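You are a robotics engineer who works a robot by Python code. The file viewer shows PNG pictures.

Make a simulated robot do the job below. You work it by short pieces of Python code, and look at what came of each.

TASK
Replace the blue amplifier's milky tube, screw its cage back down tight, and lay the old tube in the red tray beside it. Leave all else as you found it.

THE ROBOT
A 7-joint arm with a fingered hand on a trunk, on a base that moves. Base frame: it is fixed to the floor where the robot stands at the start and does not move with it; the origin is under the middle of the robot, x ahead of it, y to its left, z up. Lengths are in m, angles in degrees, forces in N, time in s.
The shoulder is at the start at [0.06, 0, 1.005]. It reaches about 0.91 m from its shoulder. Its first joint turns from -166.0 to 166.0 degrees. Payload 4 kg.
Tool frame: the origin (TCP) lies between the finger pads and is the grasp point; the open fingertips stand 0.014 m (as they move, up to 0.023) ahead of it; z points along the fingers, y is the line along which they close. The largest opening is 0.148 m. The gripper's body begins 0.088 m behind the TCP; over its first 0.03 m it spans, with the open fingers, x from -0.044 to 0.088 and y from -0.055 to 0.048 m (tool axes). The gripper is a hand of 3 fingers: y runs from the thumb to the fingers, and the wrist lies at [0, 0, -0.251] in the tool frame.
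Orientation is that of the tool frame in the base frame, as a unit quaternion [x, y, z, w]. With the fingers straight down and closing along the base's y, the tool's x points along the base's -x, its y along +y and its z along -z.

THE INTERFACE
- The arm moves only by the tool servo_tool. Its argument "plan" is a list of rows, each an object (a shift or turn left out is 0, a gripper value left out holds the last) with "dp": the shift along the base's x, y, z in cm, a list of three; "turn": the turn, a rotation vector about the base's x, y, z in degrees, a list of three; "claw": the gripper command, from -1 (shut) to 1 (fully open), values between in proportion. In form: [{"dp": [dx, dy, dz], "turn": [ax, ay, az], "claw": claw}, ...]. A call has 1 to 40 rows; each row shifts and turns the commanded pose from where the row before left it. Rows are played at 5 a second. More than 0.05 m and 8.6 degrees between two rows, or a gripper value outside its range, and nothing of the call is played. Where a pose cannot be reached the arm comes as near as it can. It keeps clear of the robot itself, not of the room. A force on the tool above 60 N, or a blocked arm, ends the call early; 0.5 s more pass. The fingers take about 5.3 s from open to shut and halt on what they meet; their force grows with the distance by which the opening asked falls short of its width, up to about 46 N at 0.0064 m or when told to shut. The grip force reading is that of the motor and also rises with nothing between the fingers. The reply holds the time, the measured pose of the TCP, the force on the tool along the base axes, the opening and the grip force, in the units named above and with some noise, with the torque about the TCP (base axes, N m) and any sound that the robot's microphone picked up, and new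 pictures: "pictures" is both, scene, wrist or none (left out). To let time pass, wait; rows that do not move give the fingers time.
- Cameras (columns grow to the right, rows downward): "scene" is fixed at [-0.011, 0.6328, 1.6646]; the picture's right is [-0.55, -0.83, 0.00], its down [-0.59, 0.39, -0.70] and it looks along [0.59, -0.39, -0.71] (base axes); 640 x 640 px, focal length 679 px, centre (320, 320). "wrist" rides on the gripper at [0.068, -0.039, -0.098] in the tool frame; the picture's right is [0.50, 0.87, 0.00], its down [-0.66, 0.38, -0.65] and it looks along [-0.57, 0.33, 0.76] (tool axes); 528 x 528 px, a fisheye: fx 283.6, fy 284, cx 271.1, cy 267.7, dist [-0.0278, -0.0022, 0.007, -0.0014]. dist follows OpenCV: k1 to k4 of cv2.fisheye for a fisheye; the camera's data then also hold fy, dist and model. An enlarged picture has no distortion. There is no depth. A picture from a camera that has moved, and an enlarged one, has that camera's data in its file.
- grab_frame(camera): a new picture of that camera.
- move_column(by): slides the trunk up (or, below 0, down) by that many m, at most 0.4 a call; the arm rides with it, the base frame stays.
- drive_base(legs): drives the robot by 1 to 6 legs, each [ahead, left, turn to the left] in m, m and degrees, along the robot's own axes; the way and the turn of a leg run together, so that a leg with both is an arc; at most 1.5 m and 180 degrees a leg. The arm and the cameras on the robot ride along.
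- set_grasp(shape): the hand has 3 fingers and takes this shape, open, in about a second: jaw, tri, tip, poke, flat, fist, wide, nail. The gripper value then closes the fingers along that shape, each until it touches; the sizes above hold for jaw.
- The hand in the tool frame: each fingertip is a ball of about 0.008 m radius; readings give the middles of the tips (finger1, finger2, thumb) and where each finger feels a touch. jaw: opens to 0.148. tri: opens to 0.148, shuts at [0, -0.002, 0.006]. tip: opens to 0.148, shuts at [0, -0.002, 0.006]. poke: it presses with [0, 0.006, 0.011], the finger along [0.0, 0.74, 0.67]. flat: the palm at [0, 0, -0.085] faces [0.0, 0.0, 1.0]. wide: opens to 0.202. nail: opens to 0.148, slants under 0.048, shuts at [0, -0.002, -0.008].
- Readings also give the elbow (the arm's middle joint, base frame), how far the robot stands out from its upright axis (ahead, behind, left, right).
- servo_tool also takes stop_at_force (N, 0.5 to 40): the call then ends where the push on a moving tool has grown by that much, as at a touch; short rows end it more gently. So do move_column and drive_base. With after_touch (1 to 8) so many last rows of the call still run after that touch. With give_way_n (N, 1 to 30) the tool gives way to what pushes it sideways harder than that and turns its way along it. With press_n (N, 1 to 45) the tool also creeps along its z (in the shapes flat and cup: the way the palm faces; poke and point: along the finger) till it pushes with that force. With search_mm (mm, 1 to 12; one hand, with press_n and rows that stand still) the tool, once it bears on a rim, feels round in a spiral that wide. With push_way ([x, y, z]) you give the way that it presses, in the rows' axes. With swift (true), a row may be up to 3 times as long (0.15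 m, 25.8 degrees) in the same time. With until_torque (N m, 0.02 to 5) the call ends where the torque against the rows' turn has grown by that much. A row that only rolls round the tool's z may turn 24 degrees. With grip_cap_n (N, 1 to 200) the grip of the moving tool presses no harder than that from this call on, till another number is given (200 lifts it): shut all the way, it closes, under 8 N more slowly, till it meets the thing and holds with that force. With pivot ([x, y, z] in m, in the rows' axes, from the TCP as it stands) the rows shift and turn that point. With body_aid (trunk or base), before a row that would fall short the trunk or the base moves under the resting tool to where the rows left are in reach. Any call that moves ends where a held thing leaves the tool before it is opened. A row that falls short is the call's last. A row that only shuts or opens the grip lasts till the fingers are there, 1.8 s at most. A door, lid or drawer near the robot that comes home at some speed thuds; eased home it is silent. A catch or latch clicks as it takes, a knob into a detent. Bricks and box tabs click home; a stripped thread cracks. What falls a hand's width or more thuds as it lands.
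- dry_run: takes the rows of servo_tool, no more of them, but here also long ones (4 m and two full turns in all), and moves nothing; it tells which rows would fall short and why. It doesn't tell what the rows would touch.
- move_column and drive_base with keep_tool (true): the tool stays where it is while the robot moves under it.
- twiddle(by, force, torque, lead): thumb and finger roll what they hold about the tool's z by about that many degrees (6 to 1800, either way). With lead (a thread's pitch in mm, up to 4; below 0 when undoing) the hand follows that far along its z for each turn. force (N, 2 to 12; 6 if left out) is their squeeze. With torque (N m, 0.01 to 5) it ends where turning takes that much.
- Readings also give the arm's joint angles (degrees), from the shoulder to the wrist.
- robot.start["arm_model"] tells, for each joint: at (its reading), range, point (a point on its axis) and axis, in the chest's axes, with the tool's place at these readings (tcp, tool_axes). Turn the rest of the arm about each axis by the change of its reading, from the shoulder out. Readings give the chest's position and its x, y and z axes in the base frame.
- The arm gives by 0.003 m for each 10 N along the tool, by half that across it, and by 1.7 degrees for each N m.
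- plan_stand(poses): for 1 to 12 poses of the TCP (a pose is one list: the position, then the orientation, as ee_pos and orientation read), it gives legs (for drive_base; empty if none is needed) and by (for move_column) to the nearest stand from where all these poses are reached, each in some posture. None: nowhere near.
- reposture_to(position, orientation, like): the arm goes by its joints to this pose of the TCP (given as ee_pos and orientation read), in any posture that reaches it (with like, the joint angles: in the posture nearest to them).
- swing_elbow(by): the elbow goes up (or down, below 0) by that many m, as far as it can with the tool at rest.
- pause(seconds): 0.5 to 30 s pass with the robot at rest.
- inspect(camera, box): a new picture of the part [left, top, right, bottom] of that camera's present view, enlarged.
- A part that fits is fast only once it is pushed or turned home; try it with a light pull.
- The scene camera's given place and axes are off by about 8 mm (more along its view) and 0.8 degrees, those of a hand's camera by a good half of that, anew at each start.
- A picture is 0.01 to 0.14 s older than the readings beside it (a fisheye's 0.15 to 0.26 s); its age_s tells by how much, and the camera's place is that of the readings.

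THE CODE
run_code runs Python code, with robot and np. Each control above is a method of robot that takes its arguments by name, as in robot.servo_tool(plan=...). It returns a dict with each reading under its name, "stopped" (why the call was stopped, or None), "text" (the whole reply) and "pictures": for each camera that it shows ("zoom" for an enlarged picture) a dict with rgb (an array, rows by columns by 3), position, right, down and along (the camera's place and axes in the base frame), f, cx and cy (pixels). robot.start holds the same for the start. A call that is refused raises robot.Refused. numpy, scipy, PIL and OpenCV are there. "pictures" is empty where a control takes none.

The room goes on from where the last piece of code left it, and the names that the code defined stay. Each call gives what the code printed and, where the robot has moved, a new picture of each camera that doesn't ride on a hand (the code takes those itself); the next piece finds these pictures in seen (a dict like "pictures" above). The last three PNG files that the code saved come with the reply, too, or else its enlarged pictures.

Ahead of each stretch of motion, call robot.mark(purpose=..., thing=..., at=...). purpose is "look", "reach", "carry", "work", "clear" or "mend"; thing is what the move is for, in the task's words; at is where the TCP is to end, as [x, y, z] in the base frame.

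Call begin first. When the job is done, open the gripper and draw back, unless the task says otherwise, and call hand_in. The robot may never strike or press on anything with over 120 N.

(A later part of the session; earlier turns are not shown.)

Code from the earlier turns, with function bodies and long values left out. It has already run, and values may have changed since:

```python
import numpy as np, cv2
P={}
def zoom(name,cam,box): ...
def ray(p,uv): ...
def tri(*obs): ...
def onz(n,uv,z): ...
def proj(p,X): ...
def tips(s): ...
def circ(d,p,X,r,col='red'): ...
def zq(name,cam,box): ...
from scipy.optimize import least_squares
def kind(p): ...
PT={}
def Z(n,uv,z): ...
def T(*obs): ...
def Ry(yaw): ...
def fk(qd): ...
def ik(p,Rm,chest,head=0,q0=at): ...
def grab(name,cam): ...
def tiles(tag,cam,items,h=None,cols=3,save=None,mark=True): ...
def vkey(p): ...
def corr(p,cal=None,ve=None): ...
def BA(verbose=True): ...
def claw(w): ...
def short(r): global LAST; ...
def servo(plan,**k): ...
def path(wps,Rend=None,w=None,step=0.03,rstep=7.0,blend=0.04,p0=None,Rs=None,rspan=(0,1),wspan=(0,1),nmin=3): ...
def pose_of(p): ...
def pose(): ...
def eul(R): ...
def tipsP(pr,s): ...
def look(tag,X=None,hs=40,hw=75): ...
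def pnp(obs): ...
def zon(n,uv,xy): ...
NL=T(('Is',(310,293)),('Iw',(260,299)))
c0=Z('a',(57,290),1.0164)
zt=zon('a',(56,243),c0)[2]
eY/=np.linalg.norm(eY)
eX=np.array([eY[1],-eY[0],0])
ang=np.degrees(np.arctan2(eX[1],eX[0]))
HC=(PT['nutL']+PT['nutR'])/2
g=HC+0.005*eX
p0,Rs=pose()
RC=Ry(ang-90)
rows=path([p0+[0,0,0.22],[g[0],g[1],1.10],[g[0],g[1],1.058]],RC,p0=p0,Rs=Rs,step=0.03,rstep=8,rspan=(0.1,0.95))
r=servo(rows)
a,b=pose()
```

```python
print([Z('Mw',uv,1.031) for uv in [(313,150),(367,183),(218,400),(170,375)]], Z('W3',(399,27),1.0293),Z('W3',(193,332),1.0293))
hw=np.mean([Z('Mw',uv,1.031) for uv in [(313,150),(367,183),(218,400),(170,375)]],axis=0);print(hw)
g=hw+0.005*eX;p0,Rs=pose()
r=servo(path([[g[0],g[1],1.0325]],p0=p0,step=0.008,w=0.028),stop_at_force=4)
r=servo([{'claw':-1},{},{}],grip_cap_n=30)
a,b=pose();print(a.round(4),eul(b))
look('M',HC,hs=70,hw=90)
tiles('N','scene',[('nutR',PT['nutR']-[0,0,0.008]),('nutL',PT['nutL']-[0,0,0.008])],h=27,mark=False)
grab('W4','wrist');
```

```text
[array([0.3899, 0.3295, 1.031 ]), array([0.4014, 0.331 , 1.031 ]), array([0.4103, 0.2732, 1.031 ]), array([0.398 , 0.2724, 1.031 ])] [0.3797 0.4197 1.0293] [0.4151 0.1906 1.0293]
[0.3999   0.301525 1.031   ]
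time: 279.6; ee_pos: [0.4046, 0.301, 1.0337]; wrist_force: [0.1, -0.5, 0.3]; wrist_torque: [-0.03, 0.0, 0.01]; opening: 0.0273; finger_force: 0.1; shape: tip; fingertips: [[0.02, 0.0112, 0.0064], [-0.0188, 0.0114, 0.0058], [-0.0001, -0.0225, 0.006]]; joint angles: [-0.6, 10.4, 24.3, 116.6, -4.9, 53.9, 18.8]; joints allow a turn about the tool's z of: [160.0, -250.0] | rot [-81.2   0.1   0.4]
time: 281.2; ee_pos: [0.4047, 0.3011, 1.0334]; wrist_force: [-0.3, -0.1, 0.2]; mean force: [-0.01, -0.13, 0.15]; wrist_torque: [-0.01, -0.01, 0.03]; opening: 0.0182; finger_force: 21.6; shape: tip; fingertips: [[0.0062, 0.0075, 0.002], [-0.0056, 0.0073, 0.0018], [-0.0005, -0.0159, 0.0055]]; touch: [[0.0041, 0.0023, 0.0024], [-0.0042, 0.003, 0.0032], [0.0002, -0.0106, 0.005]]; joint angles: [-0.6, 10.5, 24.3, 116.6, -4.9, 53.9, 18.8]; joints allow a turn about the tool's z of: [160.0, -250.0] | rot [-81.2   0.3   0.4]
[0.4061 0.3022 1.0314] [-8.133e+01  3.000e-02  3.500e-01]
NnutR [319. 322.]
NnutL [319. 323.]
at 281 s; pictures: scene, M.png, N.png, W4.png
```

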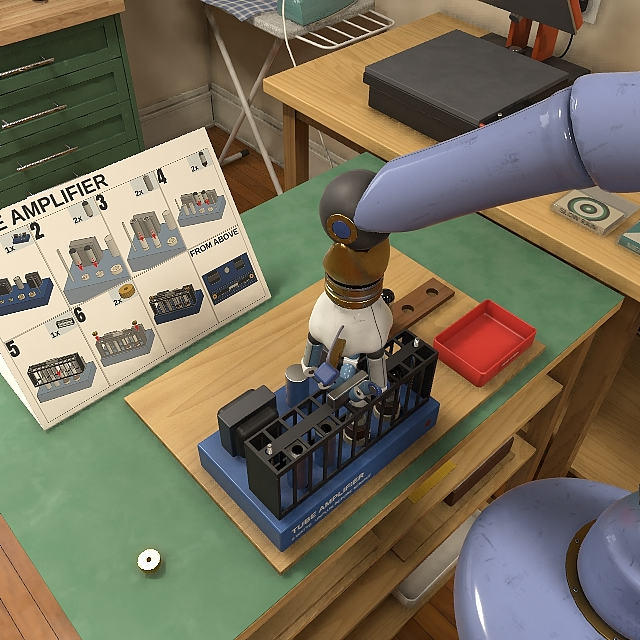

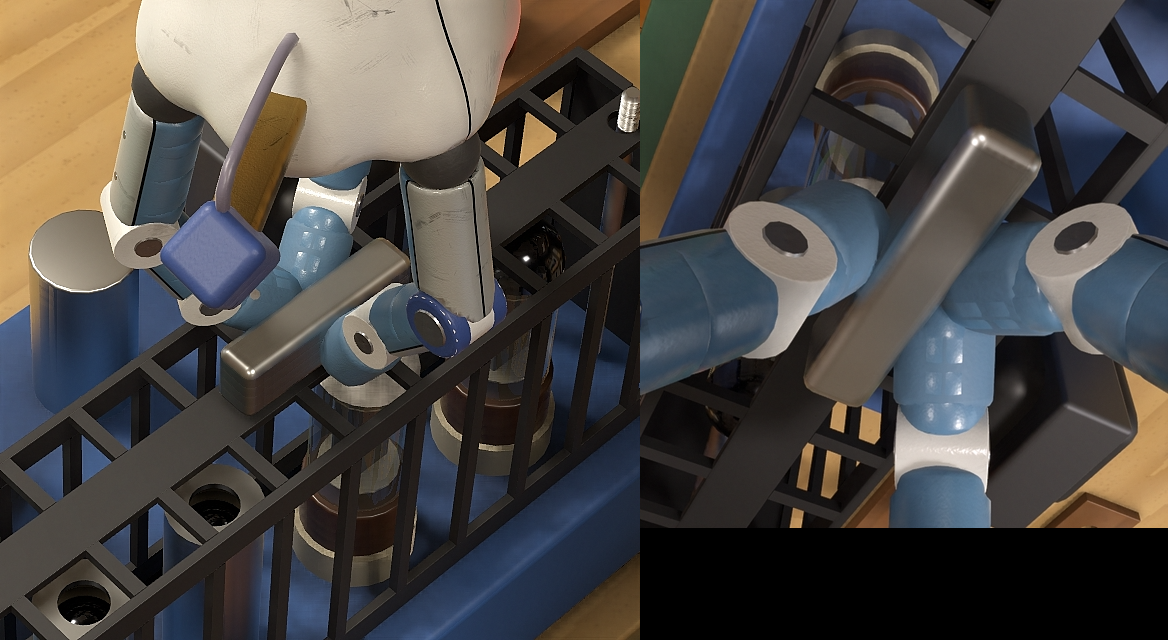

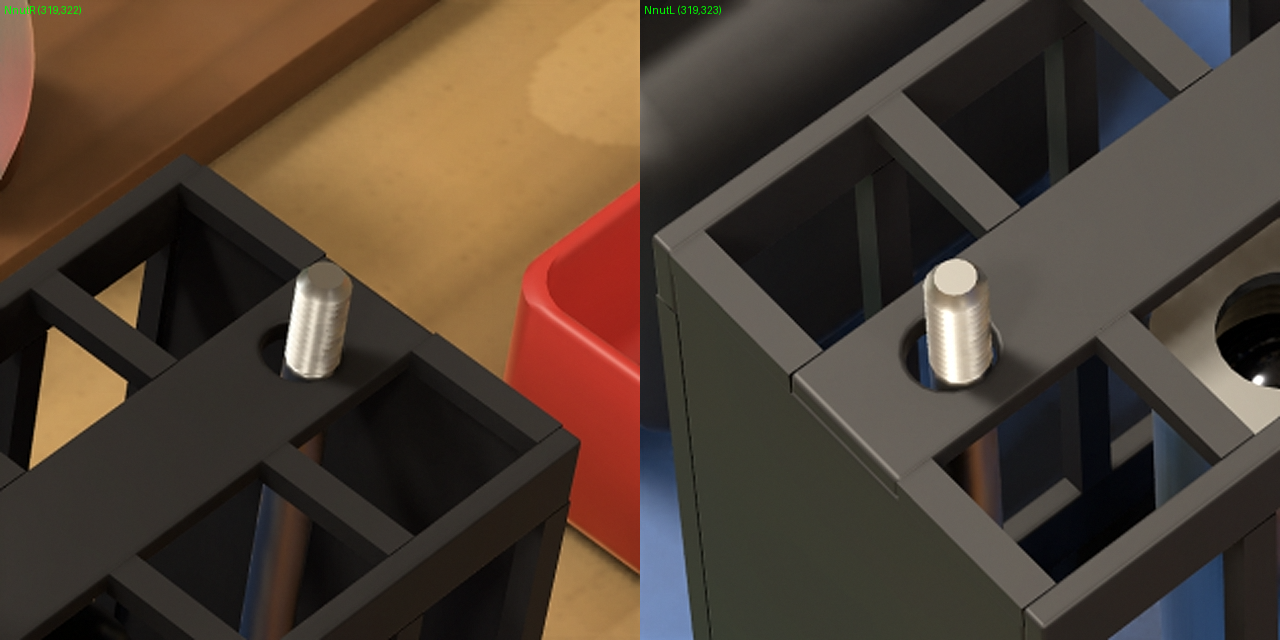

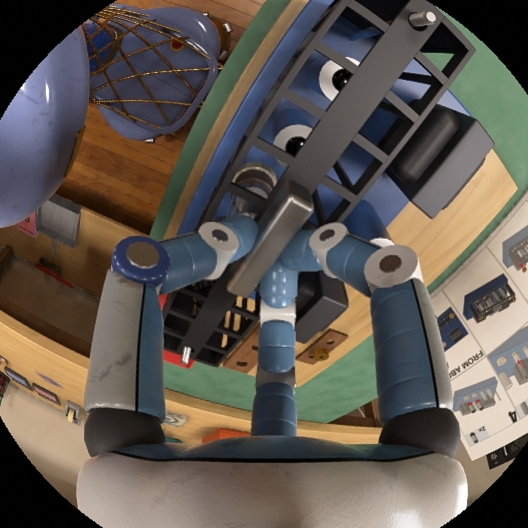

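```python
cage0=pose()
robot.mark(purpose='carry',thing="the cage",at=[0.605,0.325,0.978])
r=servo([{'dp':[0,0,0.2]}]*2+[{'dp':[0,0,0.4]}]*4,stop_at_force=12)
a,b=pose();print(a.round(4),eul(b))
zoom('O','scene',[225,310,455,540])
tiles('N','scene',[('nutR',PT['nutR']),('nutL',PT['nutL'])],h=27,mark=False)
grab('W5','wrist');
```

```text
time: 282.8; ee_pos: [0.4053, 0.301, 1.0542]; wrist_force: [-1.0, 0.5, -2.4]; wrist_torque: [0.0, -0.02, -0.03]; opening: 0.0192; finger_force: 30.3; shape: tip; fingertips: [[0.0048, 0.0067, 0.0012], [-0.005, 0.007, 0.0015], [0.0002, -0.0153, 0.0046]]; touch: [-, -, [0.0002, -0.0105, 0.0048]]; joint angles: [-0.3, 8.5, 24.4, 114.6, -3.8, 57.5, 17.8]; joints allow a turn about the tool's z of: [160.0, -250.0] | rot [-81.4   0.1   0.2]
[0.4055 0.3018 1.0543] [-8.129e+01  1.000e-02  3.600e-01]
NnutR [315. 319.]
NnutL [316. 321.]
at 283 s; pictures: scene, O.png, N.png, W5.png
```

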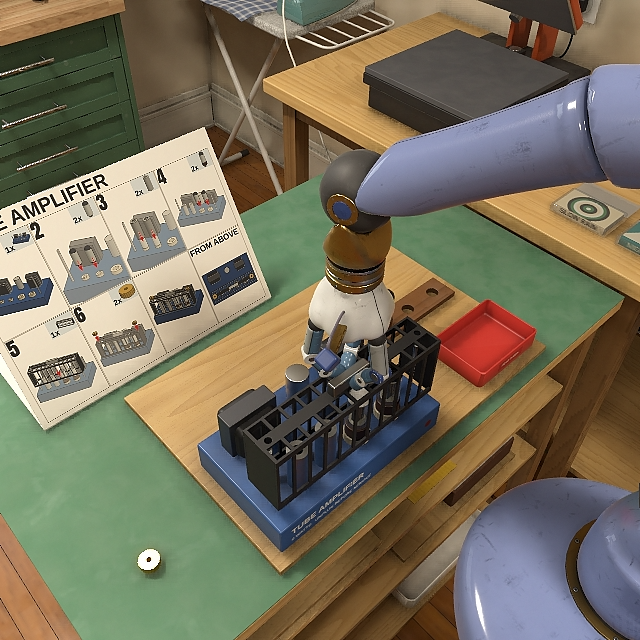

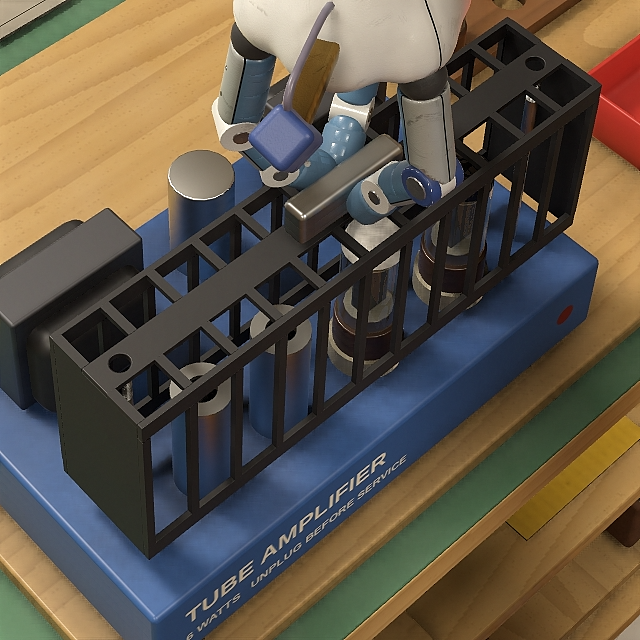

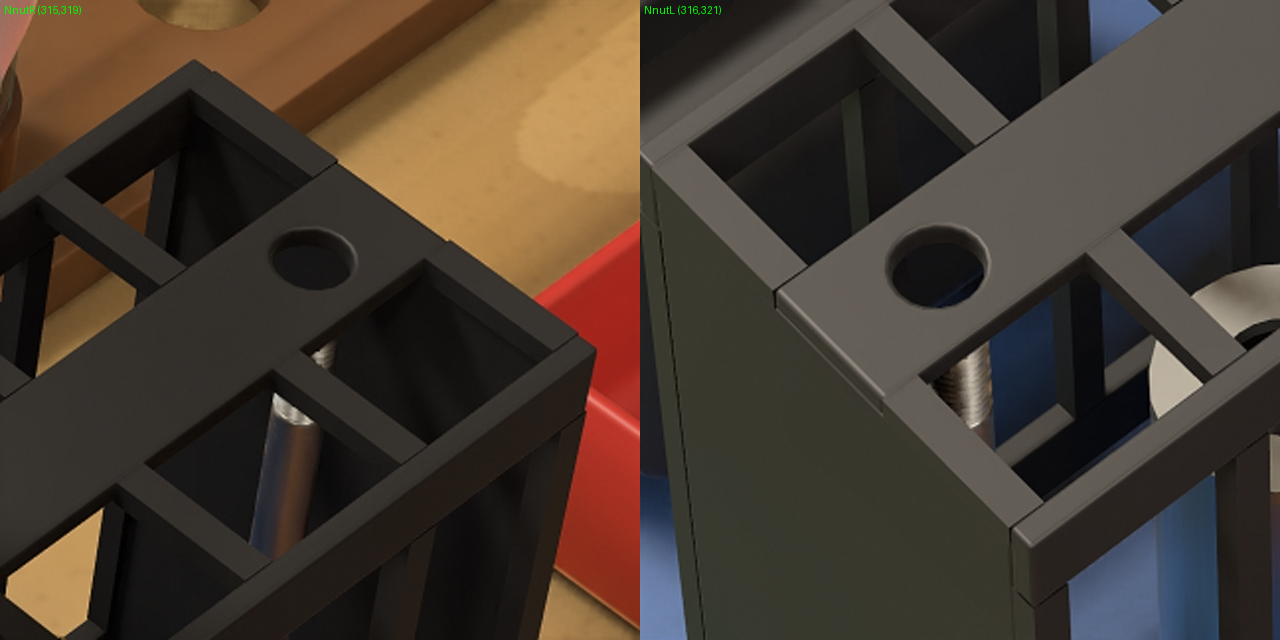

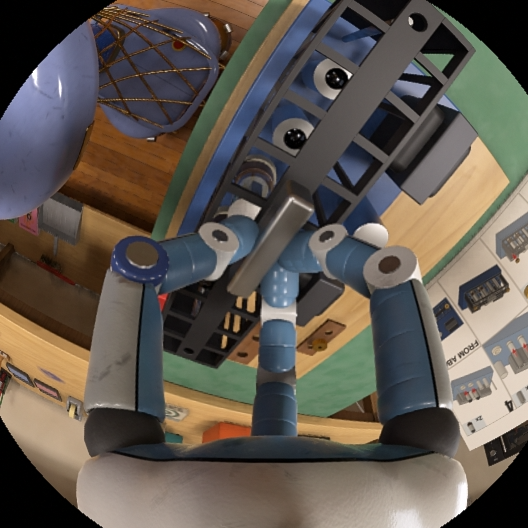

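```python
robot.mark(purpose='carry',thing="the cage",at=[0.60,0.35,0.978])
r=servo([{'dp':[0,0,0.5]}]*22,stop_at_force=6)
if r['stopped'] is None:
    zoom('O','scene',[200,220,480,500])
    p0,Rs=pose()
    r=servo(path([p0+[0,0,0.012],[0.60,0.35,1.176],[0.60,0.35,0.995]],p0=p0,step=0.02))
    if r['stopped'] is None:
        r=servo([{'dp':[0,0,-0.3]}]*3+[{'dp':[0,0,-0.15]}]*12,stop_at_force=4)
a,b=pose();print(a.round(4),eul(b))
grab('W5','wrist');zoom('O2','scene',[150,200,430,480]);
```

```text
time: 287.7; ee_pos: [0.4058, 0.3015, 1.1638]; wrist_force: [0.9, 0.1, -2.2]; wrist_torque: [-0.02, -0.03, -0.02]; opening: 0.0192; finger_force: 30.3; shape: tip; fingertips: [[0.0048, 0.0067, 0.0012], [-0.005, 0.007, 0.0015], [0.0002, -0.0153, 0.0046]]; touch: [-, -, [0.0002, -0.0117, 0.0046]]; joint angles: [0.2, 2.8, 23.9, 100.8, -0.8, 76.6, 15.3]; joints allow a turn about the tool's z of: [150.0, -190.0] | rot [-81.6  -0.1   0.4]
time: 292.2; ee_pos: [0.5989, 0.3473, 0.996]; wrist_force: [-0.4, 0.9, -2.6]; wrist_torque: [-0.01, -0.01, 0.0]; opening: 0.0192; finger_force: 30.2; shape: tip; fingertips: [[0.0048, 0.0067, 0.0012], [-0.005, 0.007, 0.0015], [0.0002, -0.0153, 0.0046]]; touch: [-, -, [-0.0003, -0.0113, 0.0059]]; joint angles: [-7.5, 45.4, 21.5, 68.7, -15.9, 68.7, 20.2]; joints allow a turn about the tool's z of: [180.0, -210.0] | rot [-81.2  -0.1   0.2]
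time: 295.2; ee_pos: [0.5994, 0.347, 0.9765]; wrist_force: [0.8, -0.6, -0.9]; wrist_torque: [0.01, 0.04, -0.01]; opening: 0.0192; finger_force: 30.2; shape: tip; fingertips: [[0.0046, 0.0076, 0.0011], [-0.005, 0.007, 0.0015], [0.0002, -0.0153, 0.0046]]; touch: [-, -, [-0.0001, -0.0105, 0.0056]]; joint angles: [-7.6, 46.6, 21.0, 70.0, -16.1, 66.3, 20.4]; joints allow a turn about the tool's z of: [180.0, -210.0]; stopped in row 13: the force on the tool changed by as much as was asked; the commanded pose now lies on the row's line, as far along as the tool got | rot [-81.4   0.1   0.4]
[0.6002 0.3481 0.9756] [-81.29   0.13   0.37]
at 295 s; pictures: scene, O.png, W5.png, O2.png
```

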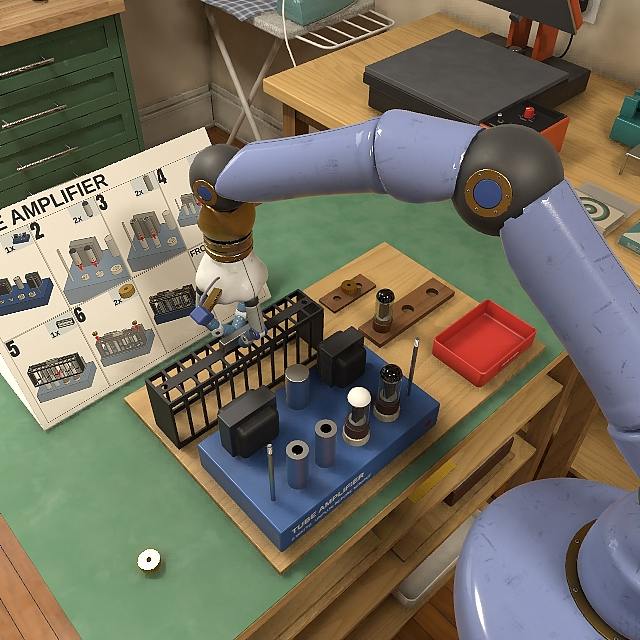

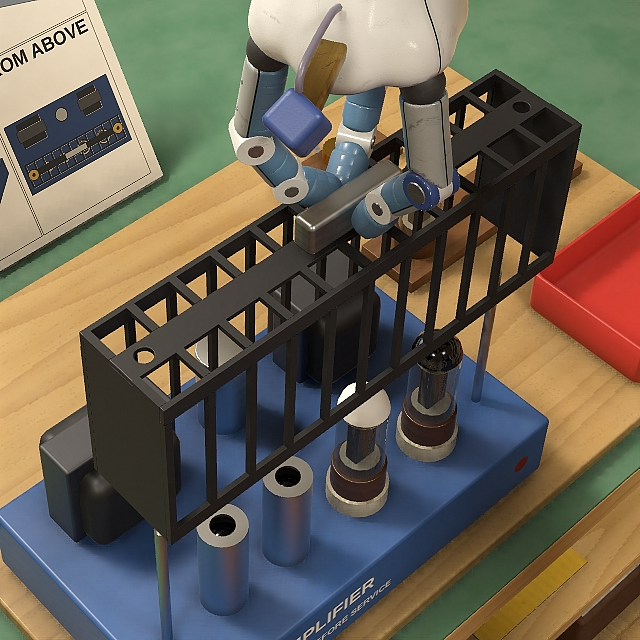

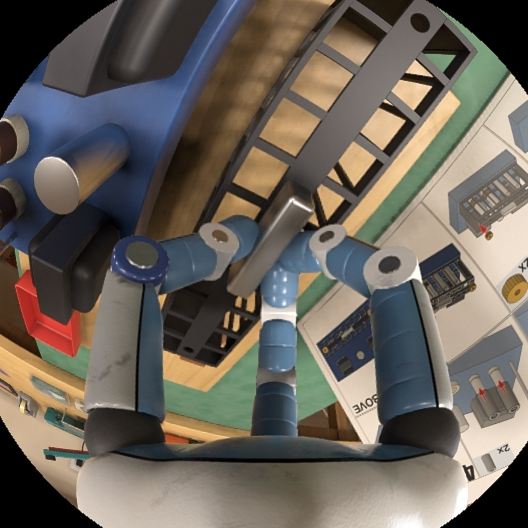

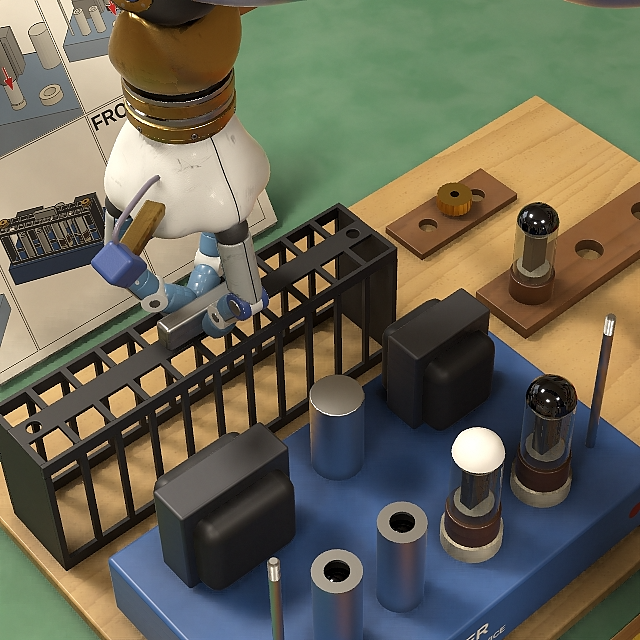

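```python
cagePark=pose()
zoom('Q','scene',[322,352,422,452]);zoom('Q2','scene',[360,262,450,352]);zoom('Q3','scene',[268,405,358,495]);
```

```text
at 295 s; pictures: Q.png, Q2.png, Q3.png
```

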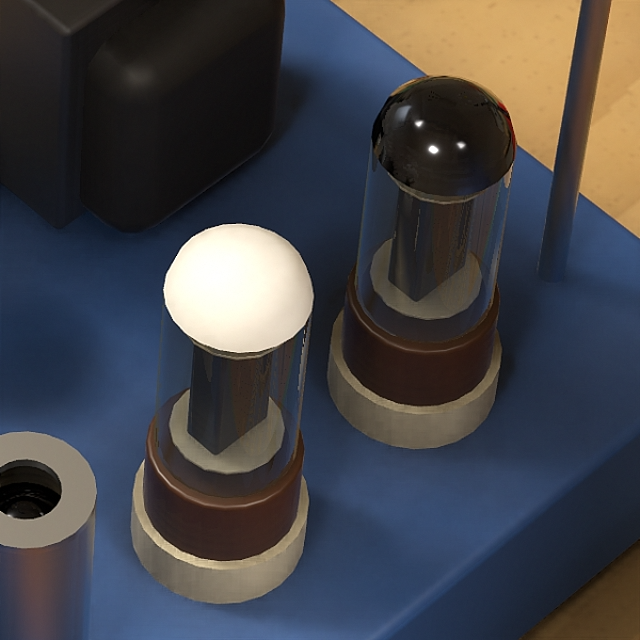

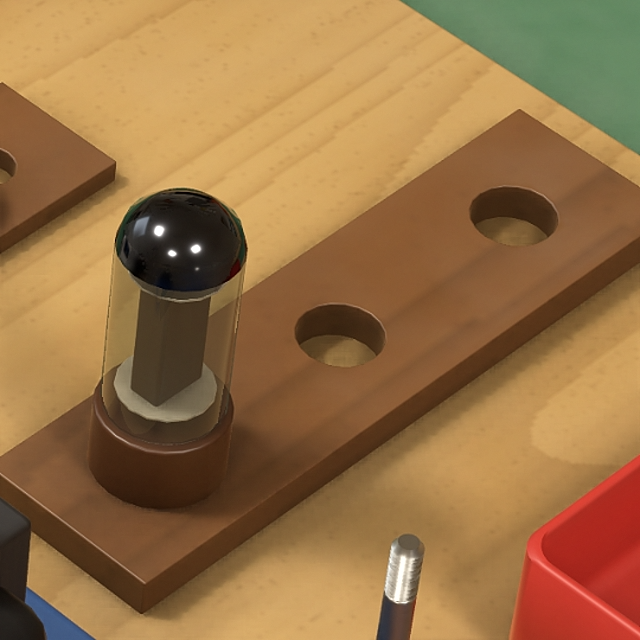

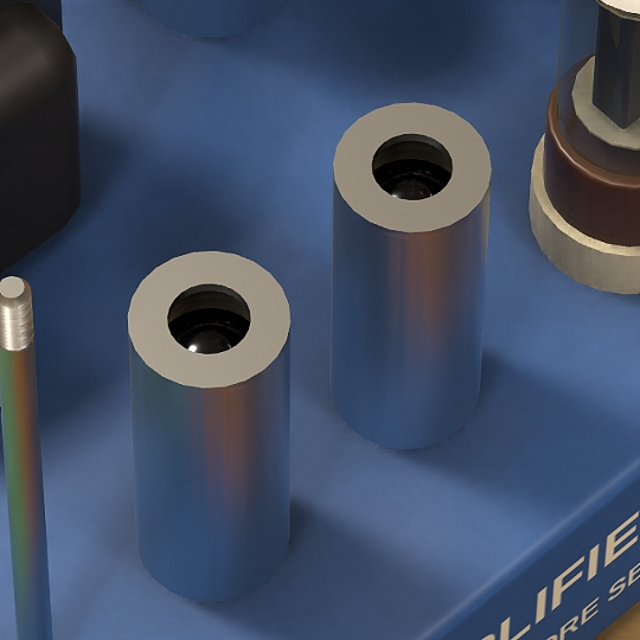

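```python
def onplane(n,uv,X0,nrm):
    o,d=ray(corr(n),uv);return o+d*((X0-o)@nrm)/(d@nrm)
M=onplane('Q',(239,298),HC,eX);G=onplane('Q',(444,147),HC,eX);print(M,G,(M-HC)@eY,(G-HC)@eY)
print('dia',151/P['Q']['f']*((M-corr('Q')['position'])@corr('Q')['along']))
print('socket bottom',Z('Q',(217,535),0.916),'shield',onplane('Q3',(412,167),HC,eX))
u=corr('Q')['position']-M;u[2]=0;u/=np.linalg.norm(u)
for nm,uv,rad in (('sock bot',(211,603),0.018),('sock top',(213,570),0.018),('base bot',(214,559),0.016),('base top',(218,503),0.016)): print(nm,zon('Q',uv,M+u*rad))
h2=Z('Q2',(340,335),0.8700);h3=Z('Q2',(514,216),0.8700);h1=2*h2-h3;print(h1,h2,h3,'hole dia',np.linalg.norm(Z('Q2',(294,333),0.87)-Z('Q2',(386,337),0.87)))
SP=zon('Q2',(181,253),h1);print('spare dome centre',SP,T(('Q2',(181,253)),('w3',(313,445))))
```

```text
[0.40329847 0.2830654  0.99229621] [0.41208947 0.22587839 0.99184193] -0.01999939902727472 -0.07785815876849907
dia 0.02927538562324969
socket bottom [0.4025 0.2845 0.916 ] shield [0.39475131 0.33866614 0.98179201]
sock bot [0.3899 0.2951 0.9155]
sock top [0.39   0.2952 0.927 ]
base bot [0.3915 0.2939 0.928 ]
base top [0.3915 0.2939 0.9471]
[0.5777 0.1031 0.87  ] [0.587 0.042 0.87 ] [ 0.5963 -0.0191  0.87  ] hole dia 0.021500000000000012
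spare dome centre [0.5774 0.1027 0.935 ] (array([0.5778, 0.1024, 0.9351]), [0.5, 0.5])
at 295 s; pictures: none, as the robot has not moved
```

```python
robot.mark(purpose='clear',thing="the cage",at=[0.60,0.35,1.02])
r=servo([{'claw':claw(0.040)},{}])
p0,Rs=pose()
robot.mark(purpose='reach',thing="the milky tube",at=[float(M[0]),float(M[1]),0.986])
RT=Ry(48)
r=servo(path([p0+[0,0,0.09],[M[0],M[1],1.07],[M[0],M[1],1.028]],RT,p0=p0,Rs=RC,step=0.03,rstep=8,rspan=(0.1,0.95)))
a,b=pose();print(a.round(4),eul(b))
look('M',M,hs=50,hw=80)
```

```text
time: 296.9; ee_pos: [0.5994, 0.3469, 0.9767]; wrist_force: [0.7, -0.5, 0.4]; mean force: [0.22, -0.01, -0.02]; wrist_torque: [0.0, 0.0, 0.0]; opening: 0.0396; finger_force: 0.0; shape: tip; fingertips: [[0.0244, 0.0144, 0.0058], [-0.0237, 0.0139, 0.0064], [-0.0004, -0.0267, 0.0059]]; touch: [-, -, [-0.0049, -0.0304, 0.0145]]; joint angles: [-7.6, 46.5, 21.0, 70.1, -16.1, 66.2, 20.4]; joints allow a turn about the tool's z of: [180.0, -210.0] | rot [-81.4   0.    0.5]
time: 301.7; ee_pos: [0.402, 0.2819, 1.0295]; wrist_force: [0.4, -0.2, 0.3]; wrist_torque: [-0.02, 0.0, 0.01]; opening: 0.04; finger_force: 0.0; shape: tip; fingertips: [[0.0244, 0.0144, 0.0058], [-0.0237, 0.0139, 0.0064], [-0.0005, -0.0283, 0.0069]]; joint angles: [28.3, 13.8, 54.6, 118.7, -13.9, 54.1, -104.1]; joints allow a turn about the tool's z of: [290.0, -120.0] | rot [47.9  0.  -0. ]
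[0.4021 0.2825 1.0277] [ 4.802e+01  7.000e-02 -1.000e-02]
at 302 s; pictures: scene, M.png
```

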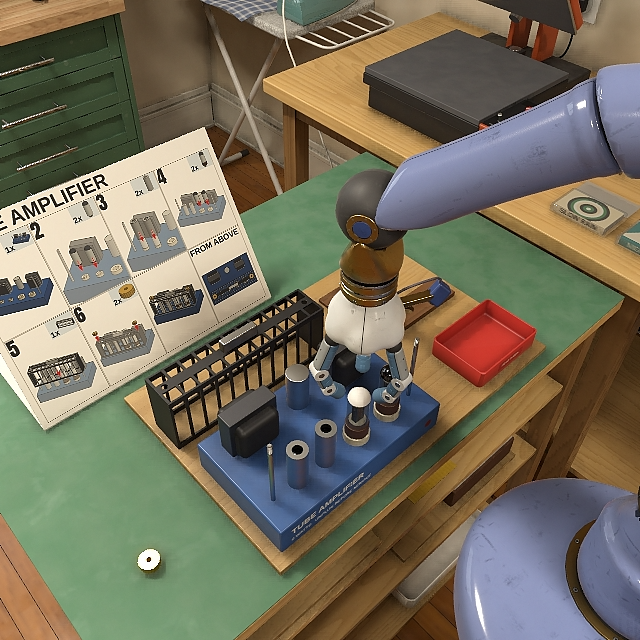

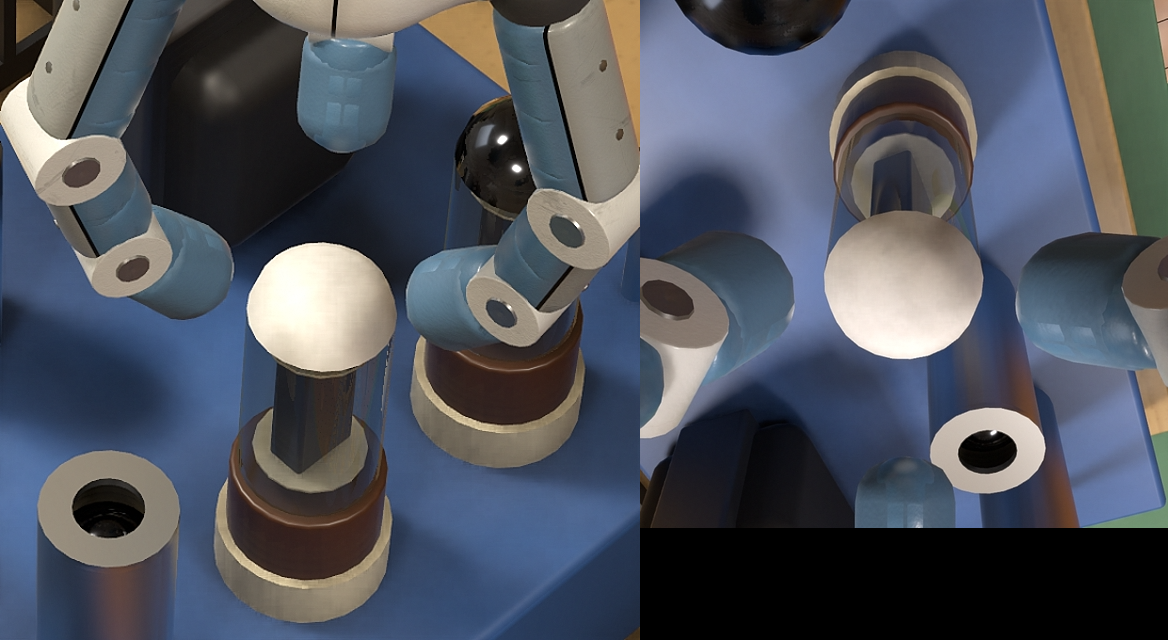

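```python
Mt=T(('Ms',(322,316)),('Mw',(263,280)));print(Mt, Z('Mw',(263,280),M[2]))
m=Z('Mw',(263,280),M[2]);p0,Rs=pose()
r=servo(path([[m[0],m[1],0.985]],p0=p0,step=0.01),stop_at_force=4)
if r['stopped'] is None:
    r=servo([{'claw':-1},{},{}],grip_cap_n=22)
a,b=pose();print(a.round(4),eul(b))
look('M',M-[0,0,0.03],hs=50,hw=80)
```

```text
(array([0.4035, 0.2827, 0.9919]), [0.2, 0.2]) [0.4033 0.2823 0.9923]
time: 304.0; ee_pos: [0.4021, 0.2812, 0.9852]; wrist_force: [-0.2, 0.8, -0.5]; wrist_torque: [0.02, 0.02, -0.01]; opening: 0.04; finger_force: 0.0; shape: tip; fingertips: [[0.0244, 0.0144, 0.0058], [-0.0237, 0.0139, 0.0064], [-0.0005, -0.0283, 0.0069]]; joint angles: [24.2, 19.1, 51.0, 121.9, -20.1, 47.8, -98.8]; joints allow a turn about the tool's z of: [290.0, -110.0] | rot [47.9  0.  -0. ]
time: 305.9; ee_pos: [0.4023, 0.2815, 0.9847]; wrist_force: [0.3, 1.5, -0.1]; mean force: [0.32, 0.43, 0.21]; wrist_torque: [-0.02, 0.0, -0.02]; opening: 0.0243; finger_force: 15.1; shape: tip; fingertips: [[0.0168, 0.0097, 0.0053], [-0.0169, 0.0096, 0.0058], [0.0004, -0.0185, 0.0048]]; touch: [[0.0132, 0.0073, 0.0049], [-0.013, 0.007, 0.0057], [-0.0003, -0.0139, 0.0048]]; joint angles: [24.2, 19.1, 51.0, 122.0, -20.1, 47.6, -98.8]; joints allow a turn about the tool's z of: [290.0, -110.0] | rot [47.9  0.  -0. ]
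[0.4028 0.2824 0.9843] [47.94  0.12  0.06]
at 306 s; pictures: scene, M.png
```

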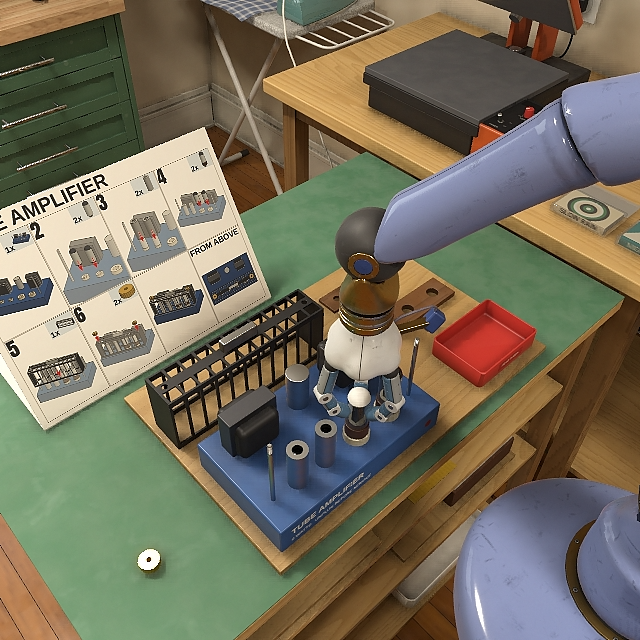

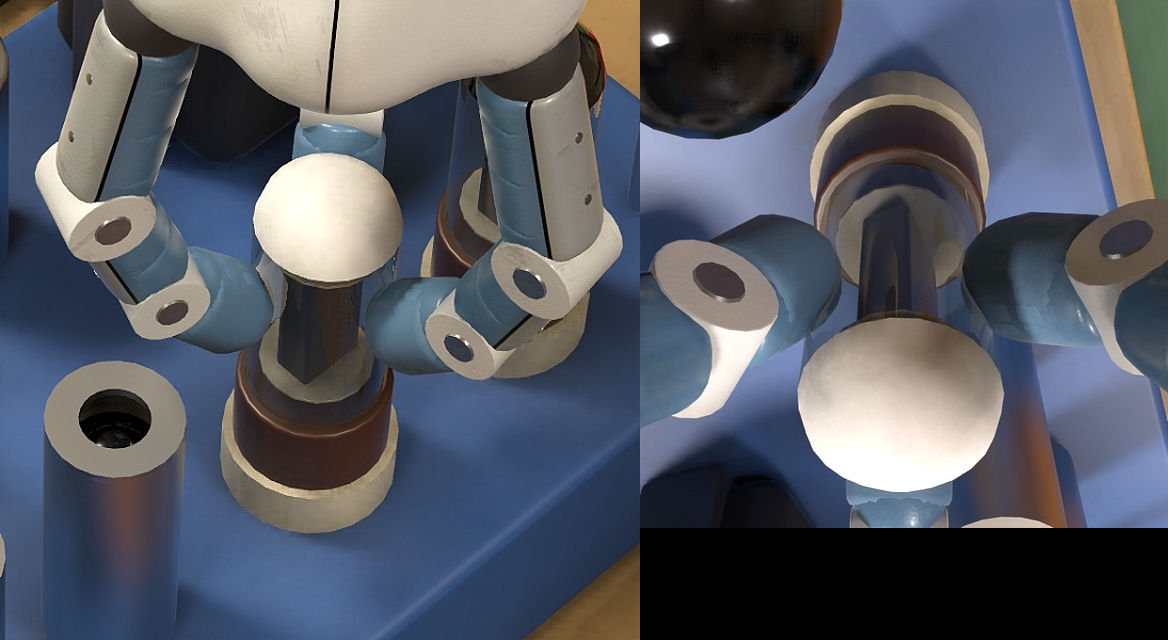

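```python
P['refTs']=P['Ms'];P['refTw']=P['Mw'];refT=pose()
robot.mark(purpose='work',thing="the milky tube",at=[float(M[0]),float(M[1]),1.005])
r=servo([{'dp':[0,0,0.2]}]*10,stop_at_force=28)
a,b=pose();print(a.round(4),eul(b))
look('M',M-[0,0,0.03],hs=50,hw=80)
```

```text
time: 308.3; ee_pos: [0.4019, 0.2834, 1.0064]; wrist_force: [-0.3, 0.0, -0.3]; wrist_torque: [-0.04, -0.03, -0.03]; opening: 0.0242; finger_force: 15.0; shape: tip; fingertips: [[0.0168, 0.0097, 0.0053], [-0.0169, 0.0096, 0.0058], [0.0004, -0.0185, 0.0048]]; touch: [[0.0136, 0.0074, 0.0052], [-0.0133, 0.007, 0.0064], [0.0003, -0.0132, 0.0053]]; joint angles: [26.2, 16.4, 52.8, 120.5, -16.9, 50.8, -101.5]; joints allow a turn about the tool's z of: [290.0, -110.0]; heard: pop | rot [47.9  0.  -0. ]
[0.4025 0.2826 1.0053] [47.93  0.14 -0.12]
at 308 s; pictures: scene, M.png
```

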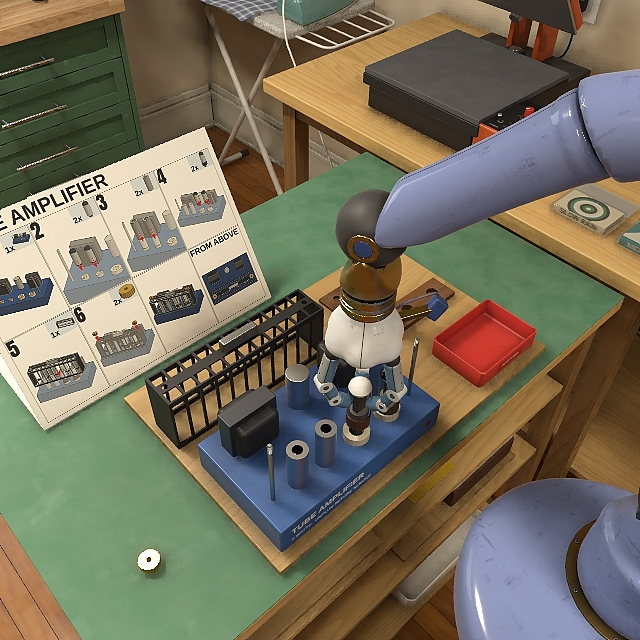

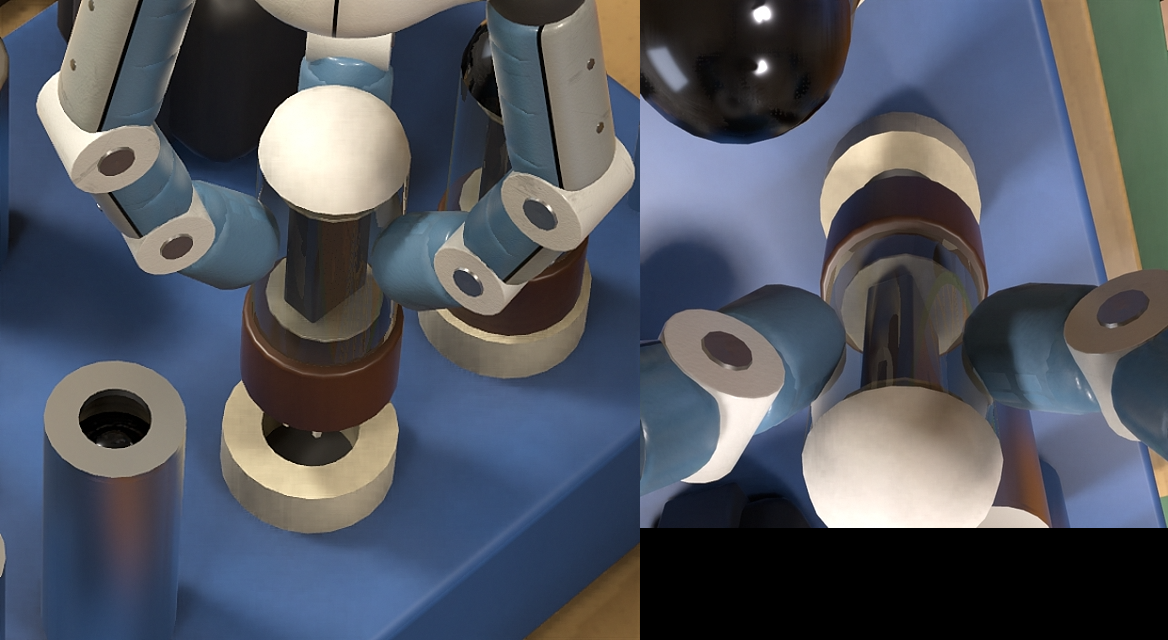

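```python
P['refUs']=P['Ms'];P['refUw']=P['Mw'];refU=pose()
p0,Rs=pose()
robot.mark(purpose='carry',thing="the old tube",at=[float(h3[0]),float(h3[1]),0.927])
r=servo(path([[p0[0],p0[1],1.11],[h3[0]-0.001,h3[1],1.09],[h3[0]-0.001,h3[1],0.948]],p0=p0,step=0.03,blend=0.04))
a,b=pose();print(a.round(4),eul(b))
look('M',a-[0,0,0.035],hs=45,hw=80)
tiles('J','scene',[('sock',[M[0],M[1],0.927])],h=27,mark=False)
```

```text
time: 313.1; ee_pos: [0.5966, -0.0204, 0.9477]; wrist_force: [-1.5, -0.1, -0.4]; wrist_torque: [-0.01, -0.03, 0.03]; opening: 0.0247; finger_force: 15.5; shape: tip; fingertips: [[0.017, 0.0094, 0.0052], [-0.0177, 0.0094, 0.0055], [0.0004, -0.0185, 0.0048]]; touch: [[0.0128, 0.0054, 0.005], [-0.0129, 0.0064, 0.0059], [-0.0001, -0.0146, 0.0054]]; joint angles: [38.8, 51.2, 36.3, 74.6, -31.0, 64.0, -137.2]; joints allow a turn about the tool's z of: [350.0, -40.0] | rot [47.9  0.2  0.1]
[ 0.5974 -0.0191  0.9465] [ 4.802e+01  1.500e-01 -2.000e-02]
Jsock [318. 317.]
at 313 s; pictures: scene, M.png, J.png
```

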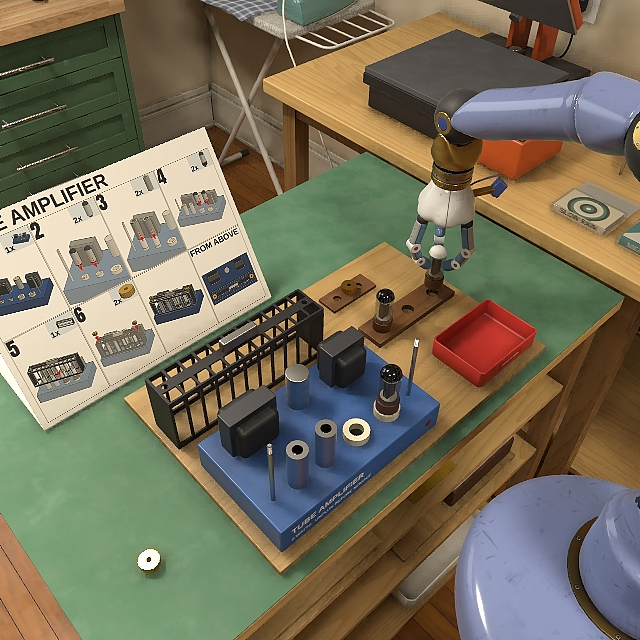

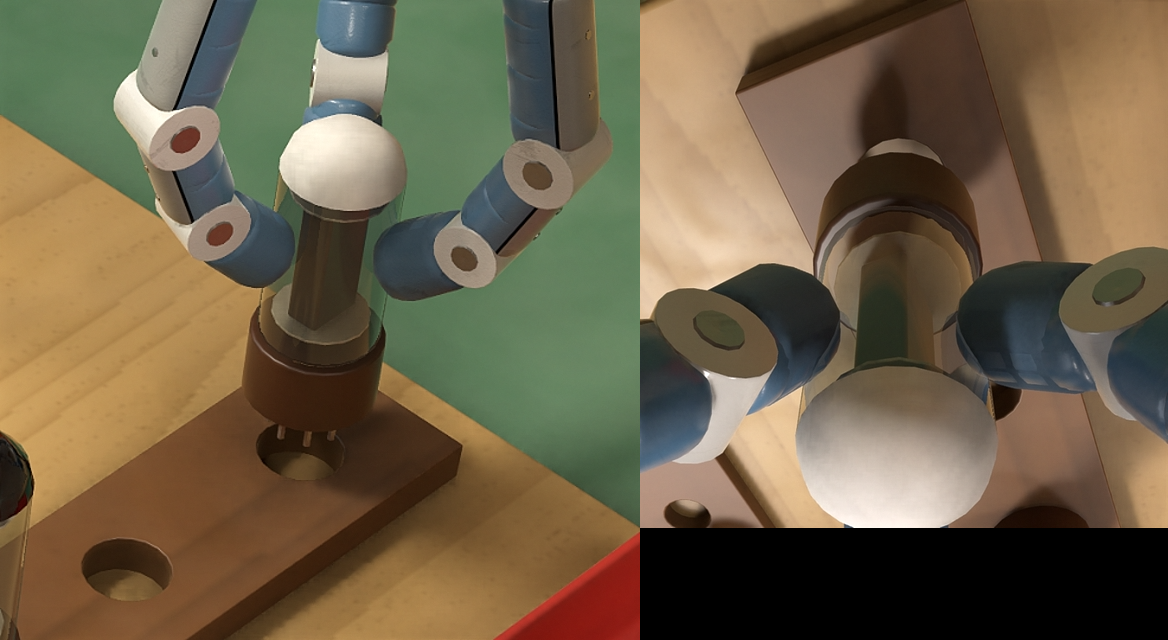

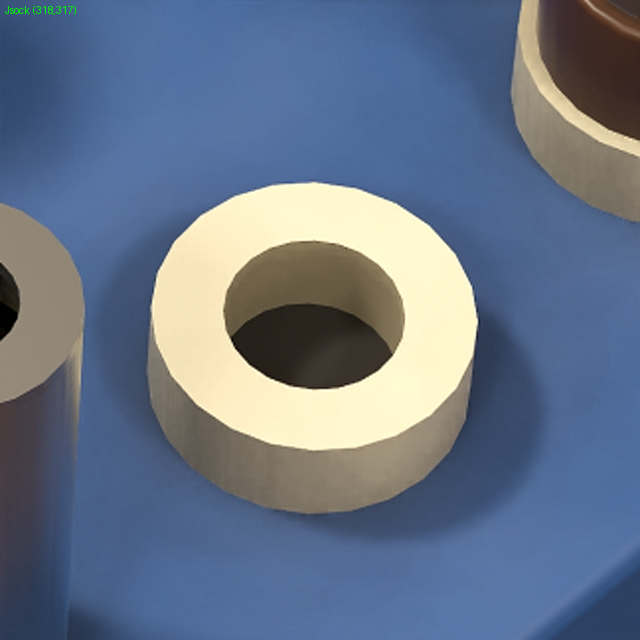

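```python
def fitcirc(obs,X0,r0,fixr=False,z=None):
    def f(x):
        r=[]
        for pn,uvs in obs:
            c=corr(pn)
            for uv in uvs:
                o,d=ray(c,uv);X=o+d*(x[2]-o[2])/d[2];r.append((np.linalg.norm(X[:2]-x[:2])-x[3])*1000)
        r.append((x[3]-r0)*(1e4 if fixr else 100)); r.append((x[2]-X0[2])*(1e4 if z else 20))
        return r
    s=least_squares(f,np.r_[X0,r0],x_scale=1e-3);return s.x.round(4),np.round(s.fun,1)
B=fitcirc([('Ms',[(243,384),(262,416),(310,432),(352,424),(377,396)]),('Mw',[(820,205),(850,165),(895,152),(940,163),(973,198)])],[h3[0],h3[1],0.89],0.016);print(B)
Hc=fitcirc([('Ms',[(256,449),(270,472),(302,481),(330,475),(347,452)]),('Mw',[(866,154),(900,138),(941,159)])],h3,0.0107);print(Hc)
SOCK=fitcirc([('Jsock',[(223,313),(314,240),(405,316),(313,389)])],[M[0],M[1],0.927],0.01,z=True);print(SOCK)
```

```text
(array([0.5691, 0.0113, 0.9871, 0.0779]), array([-4.5,  3.7,  5.9,  2. , -7. , -2.6,  0.5,  1.7,  1.4, -0.4,  6.2,
        1.9]))
(array([0.568 , 0.0099, 0.9681, 0.0739]), array([-2.6,  3.4,  4.3,  1.3, -6.4, -1.2,  1. ,  0.8,  6.3,  2. ]))
(array([0.4039, 0.2832, 0.927 , 0.01  ]), array([ 0., -0.,  0., -0.,  0.,  0.]))
at 313 s; pictures: none, as the robot has not moved
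```

```python
def o6(l): return [(u-640,v) for u,v in l]
B=fitcirc([('Ms',[(243,384),(262,416),(310,432),(352,424),(377,396)]),('Mw',o6([(820,205),(850,165),(895,152),(940,163),(973,198)]))],[h3[0],h3[1],0.89],0.016);print(B)
Hc=fitcirc([('Ms',[(256,449),(270,472),(302,481),(330,475),(347,452)]),('Mw',o6([(866,154),(900,138),(941,159)]))],h3,0.0107);print(Hc)
print(T(('Ms',(343,177)),('Mw',(256,452))))
```

```text
(array([ 0.5978, -0.0194,  0.8894,  0.0159]), array([-0.5,  0.2,  0.2,  0. ,  0.5,  0.5,  0.1, -0.4, -0.5, -0.1, -0. ,
       -0. ]))
(array([ 0.5968, -0.0192,  0.8697,  0.0107]), array([-0.3,  0.4,  0.1, -0. ,  0.7,  0.1, -0.2, -0.8,  0. , -0. ]))
(array([ 0.598 , -0.0182,  0.9551]), [1.0, 1.0])
at 313 s; pictures: none, as the robot has not moved
```

```python
r=servo([{'dp':[-0.04,0.01,-0.3]}]*2+[{'dp':[0,0,-0.3]}]*2+[{'dp':[0,0,-0.15]}]*8,stop_at_force=3)
a,b=pose();print(a.round(4),eul(b))
look('M',a-[0,0,0.03],hs=45,hw=80)
```

```text
time: 315.8; ee_pos: [0.5953, -0.0212, 0.9295]; wrist_force: [-0.4, 0.2, 0.7]; wrist_torque: [-0.01, 0.02, 0.01]; opening: 0.0251; finger_force: 18.6; shape: tip; fingertips: [[0.017, 0.0094, 0.0052], [-0.0177, 0.0094, 0.0055], [0.0004, -0.0185, 0.0048]]; touch: [[0.0132, 0.006, 0.0043], [-0.0131, 0.0063, 0.0056], [-0.0004, -0.0136, 0.0054]]; joint angles: [38.8, 52.3, 35.5, 76.1, -31.7, 61.4, -136.6]; joints allow a turn about the tool's z of: [360.0, -40.0]; stopped in row 11: the force on the tool changed by as much as was asked; the commanded pose now lies on the row's line, as far along as the tool got | rot [47.9  0.  -0. ]
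[ 0.5943 -0.0201  0.9276] [ 4.798e+01  6.000e-02 -2.000e-02]
at 316 s; pictures: scene, M.png
```

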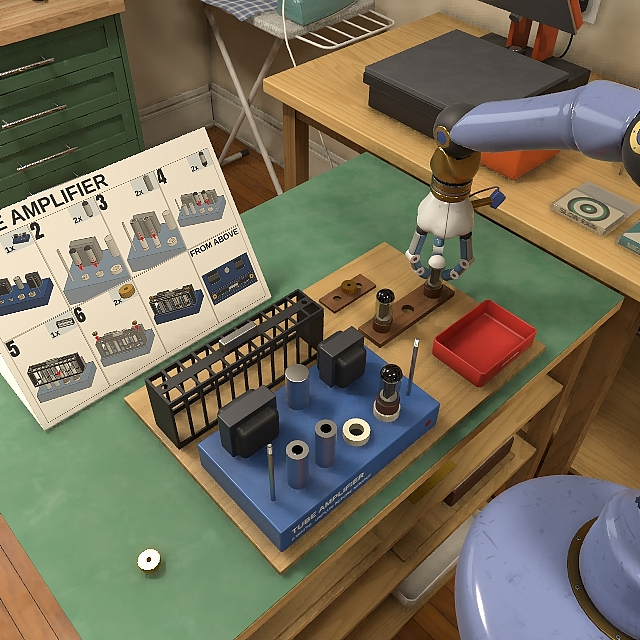

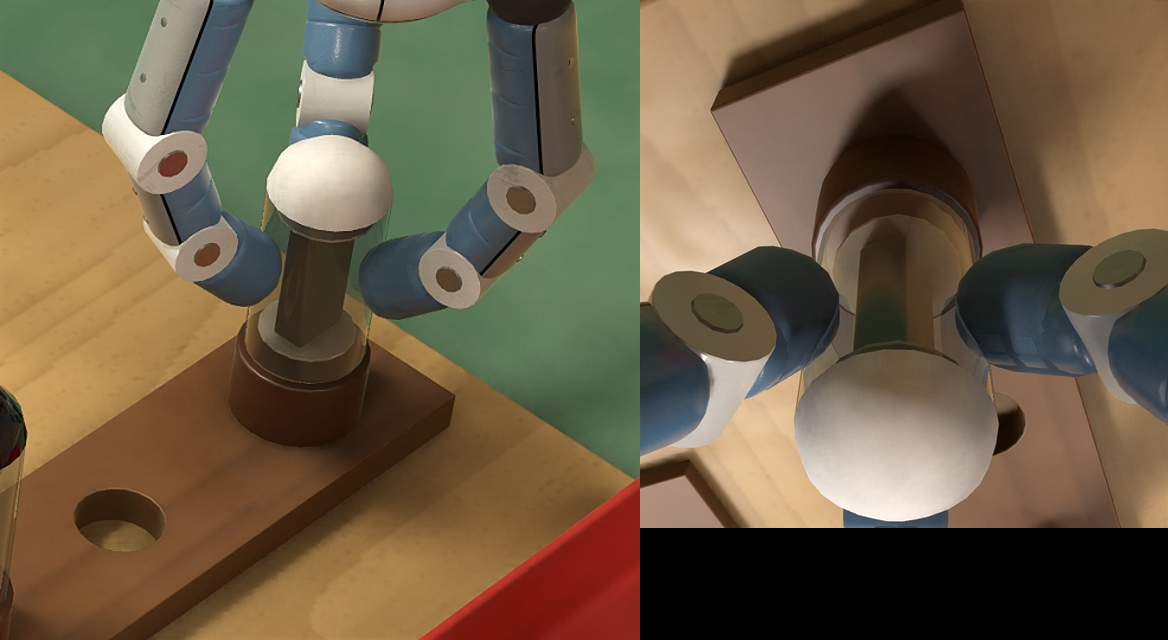

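```python
robot.mark(purpose='clear',thing="the old tube",at=[float(h3[0]),float(h3[1]),0.98])
r=servo([{'claw':claw(0.042)},{}])
p0,Rs=pose()
robot.mark(purpose='reach',thing="the new tube",at=[float(SP[0]),float(SP[1]),0.927])
r=servo(path([[p0[0],p0[1],0.992],[SP[0],SP[1],0.992],[SP[0],SP[1],0.968]],p0=p0,step=0.025,blend=0.02))
a,b=pose();print(a.round(4),eul(b))
look('M',SP,hs=45,hw=80)
```

```text
time: 317.2; ee_pos: [0.5953, -0.0213, 0.9292]; wrist_force: [0.9, 0.7, -1.4]; mean force: [0.12, -0.07, 0.64]; wrist_torque: [0.03, 0.03, 0.03]; opening: 0.0432; finger_force: 0.1; shape: tip; fingertips: [[0.0249, 0.0145, 0.006], [-0.0252, 0.0157, 0.0056], [0.0006, -0.0289, 0.0063]]; joint angles: [38.8, 52.4, 35.5, 76.1, -31.7, 61.4, -136.6]; joints allow a turn about the tool's z of: [360.0, -40.0] | rot [47.9  0.  -0. ]
time: 319.5; ee_pos: [0.5771, 0.1016, 0.9704]; wrist_force: [-0.6, 0.2, -0.3]; wrist_torque: [-0.02, 0.01, -0.01]; opening: 0.0431; finger_force: 0.1; shape: tip; fingertips: [[0.0248, 0.0142, 0.0055], [-0.0252, 0.0157, 0.0056], [0.0006, -0.0289, 0.0063]]; joint angles: [30.7, 42.7, 37.8, 87.0, -28.7, 60.4, -123.7]; joints allow a turn about the tool's z of: [350.0, -70.0] | rot [47.9  0.1 -0. ]
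[0.5777 0.102  0.9681] [47.97  0.22 -0.15]
at 320 s; pictures: scene, M.png
```

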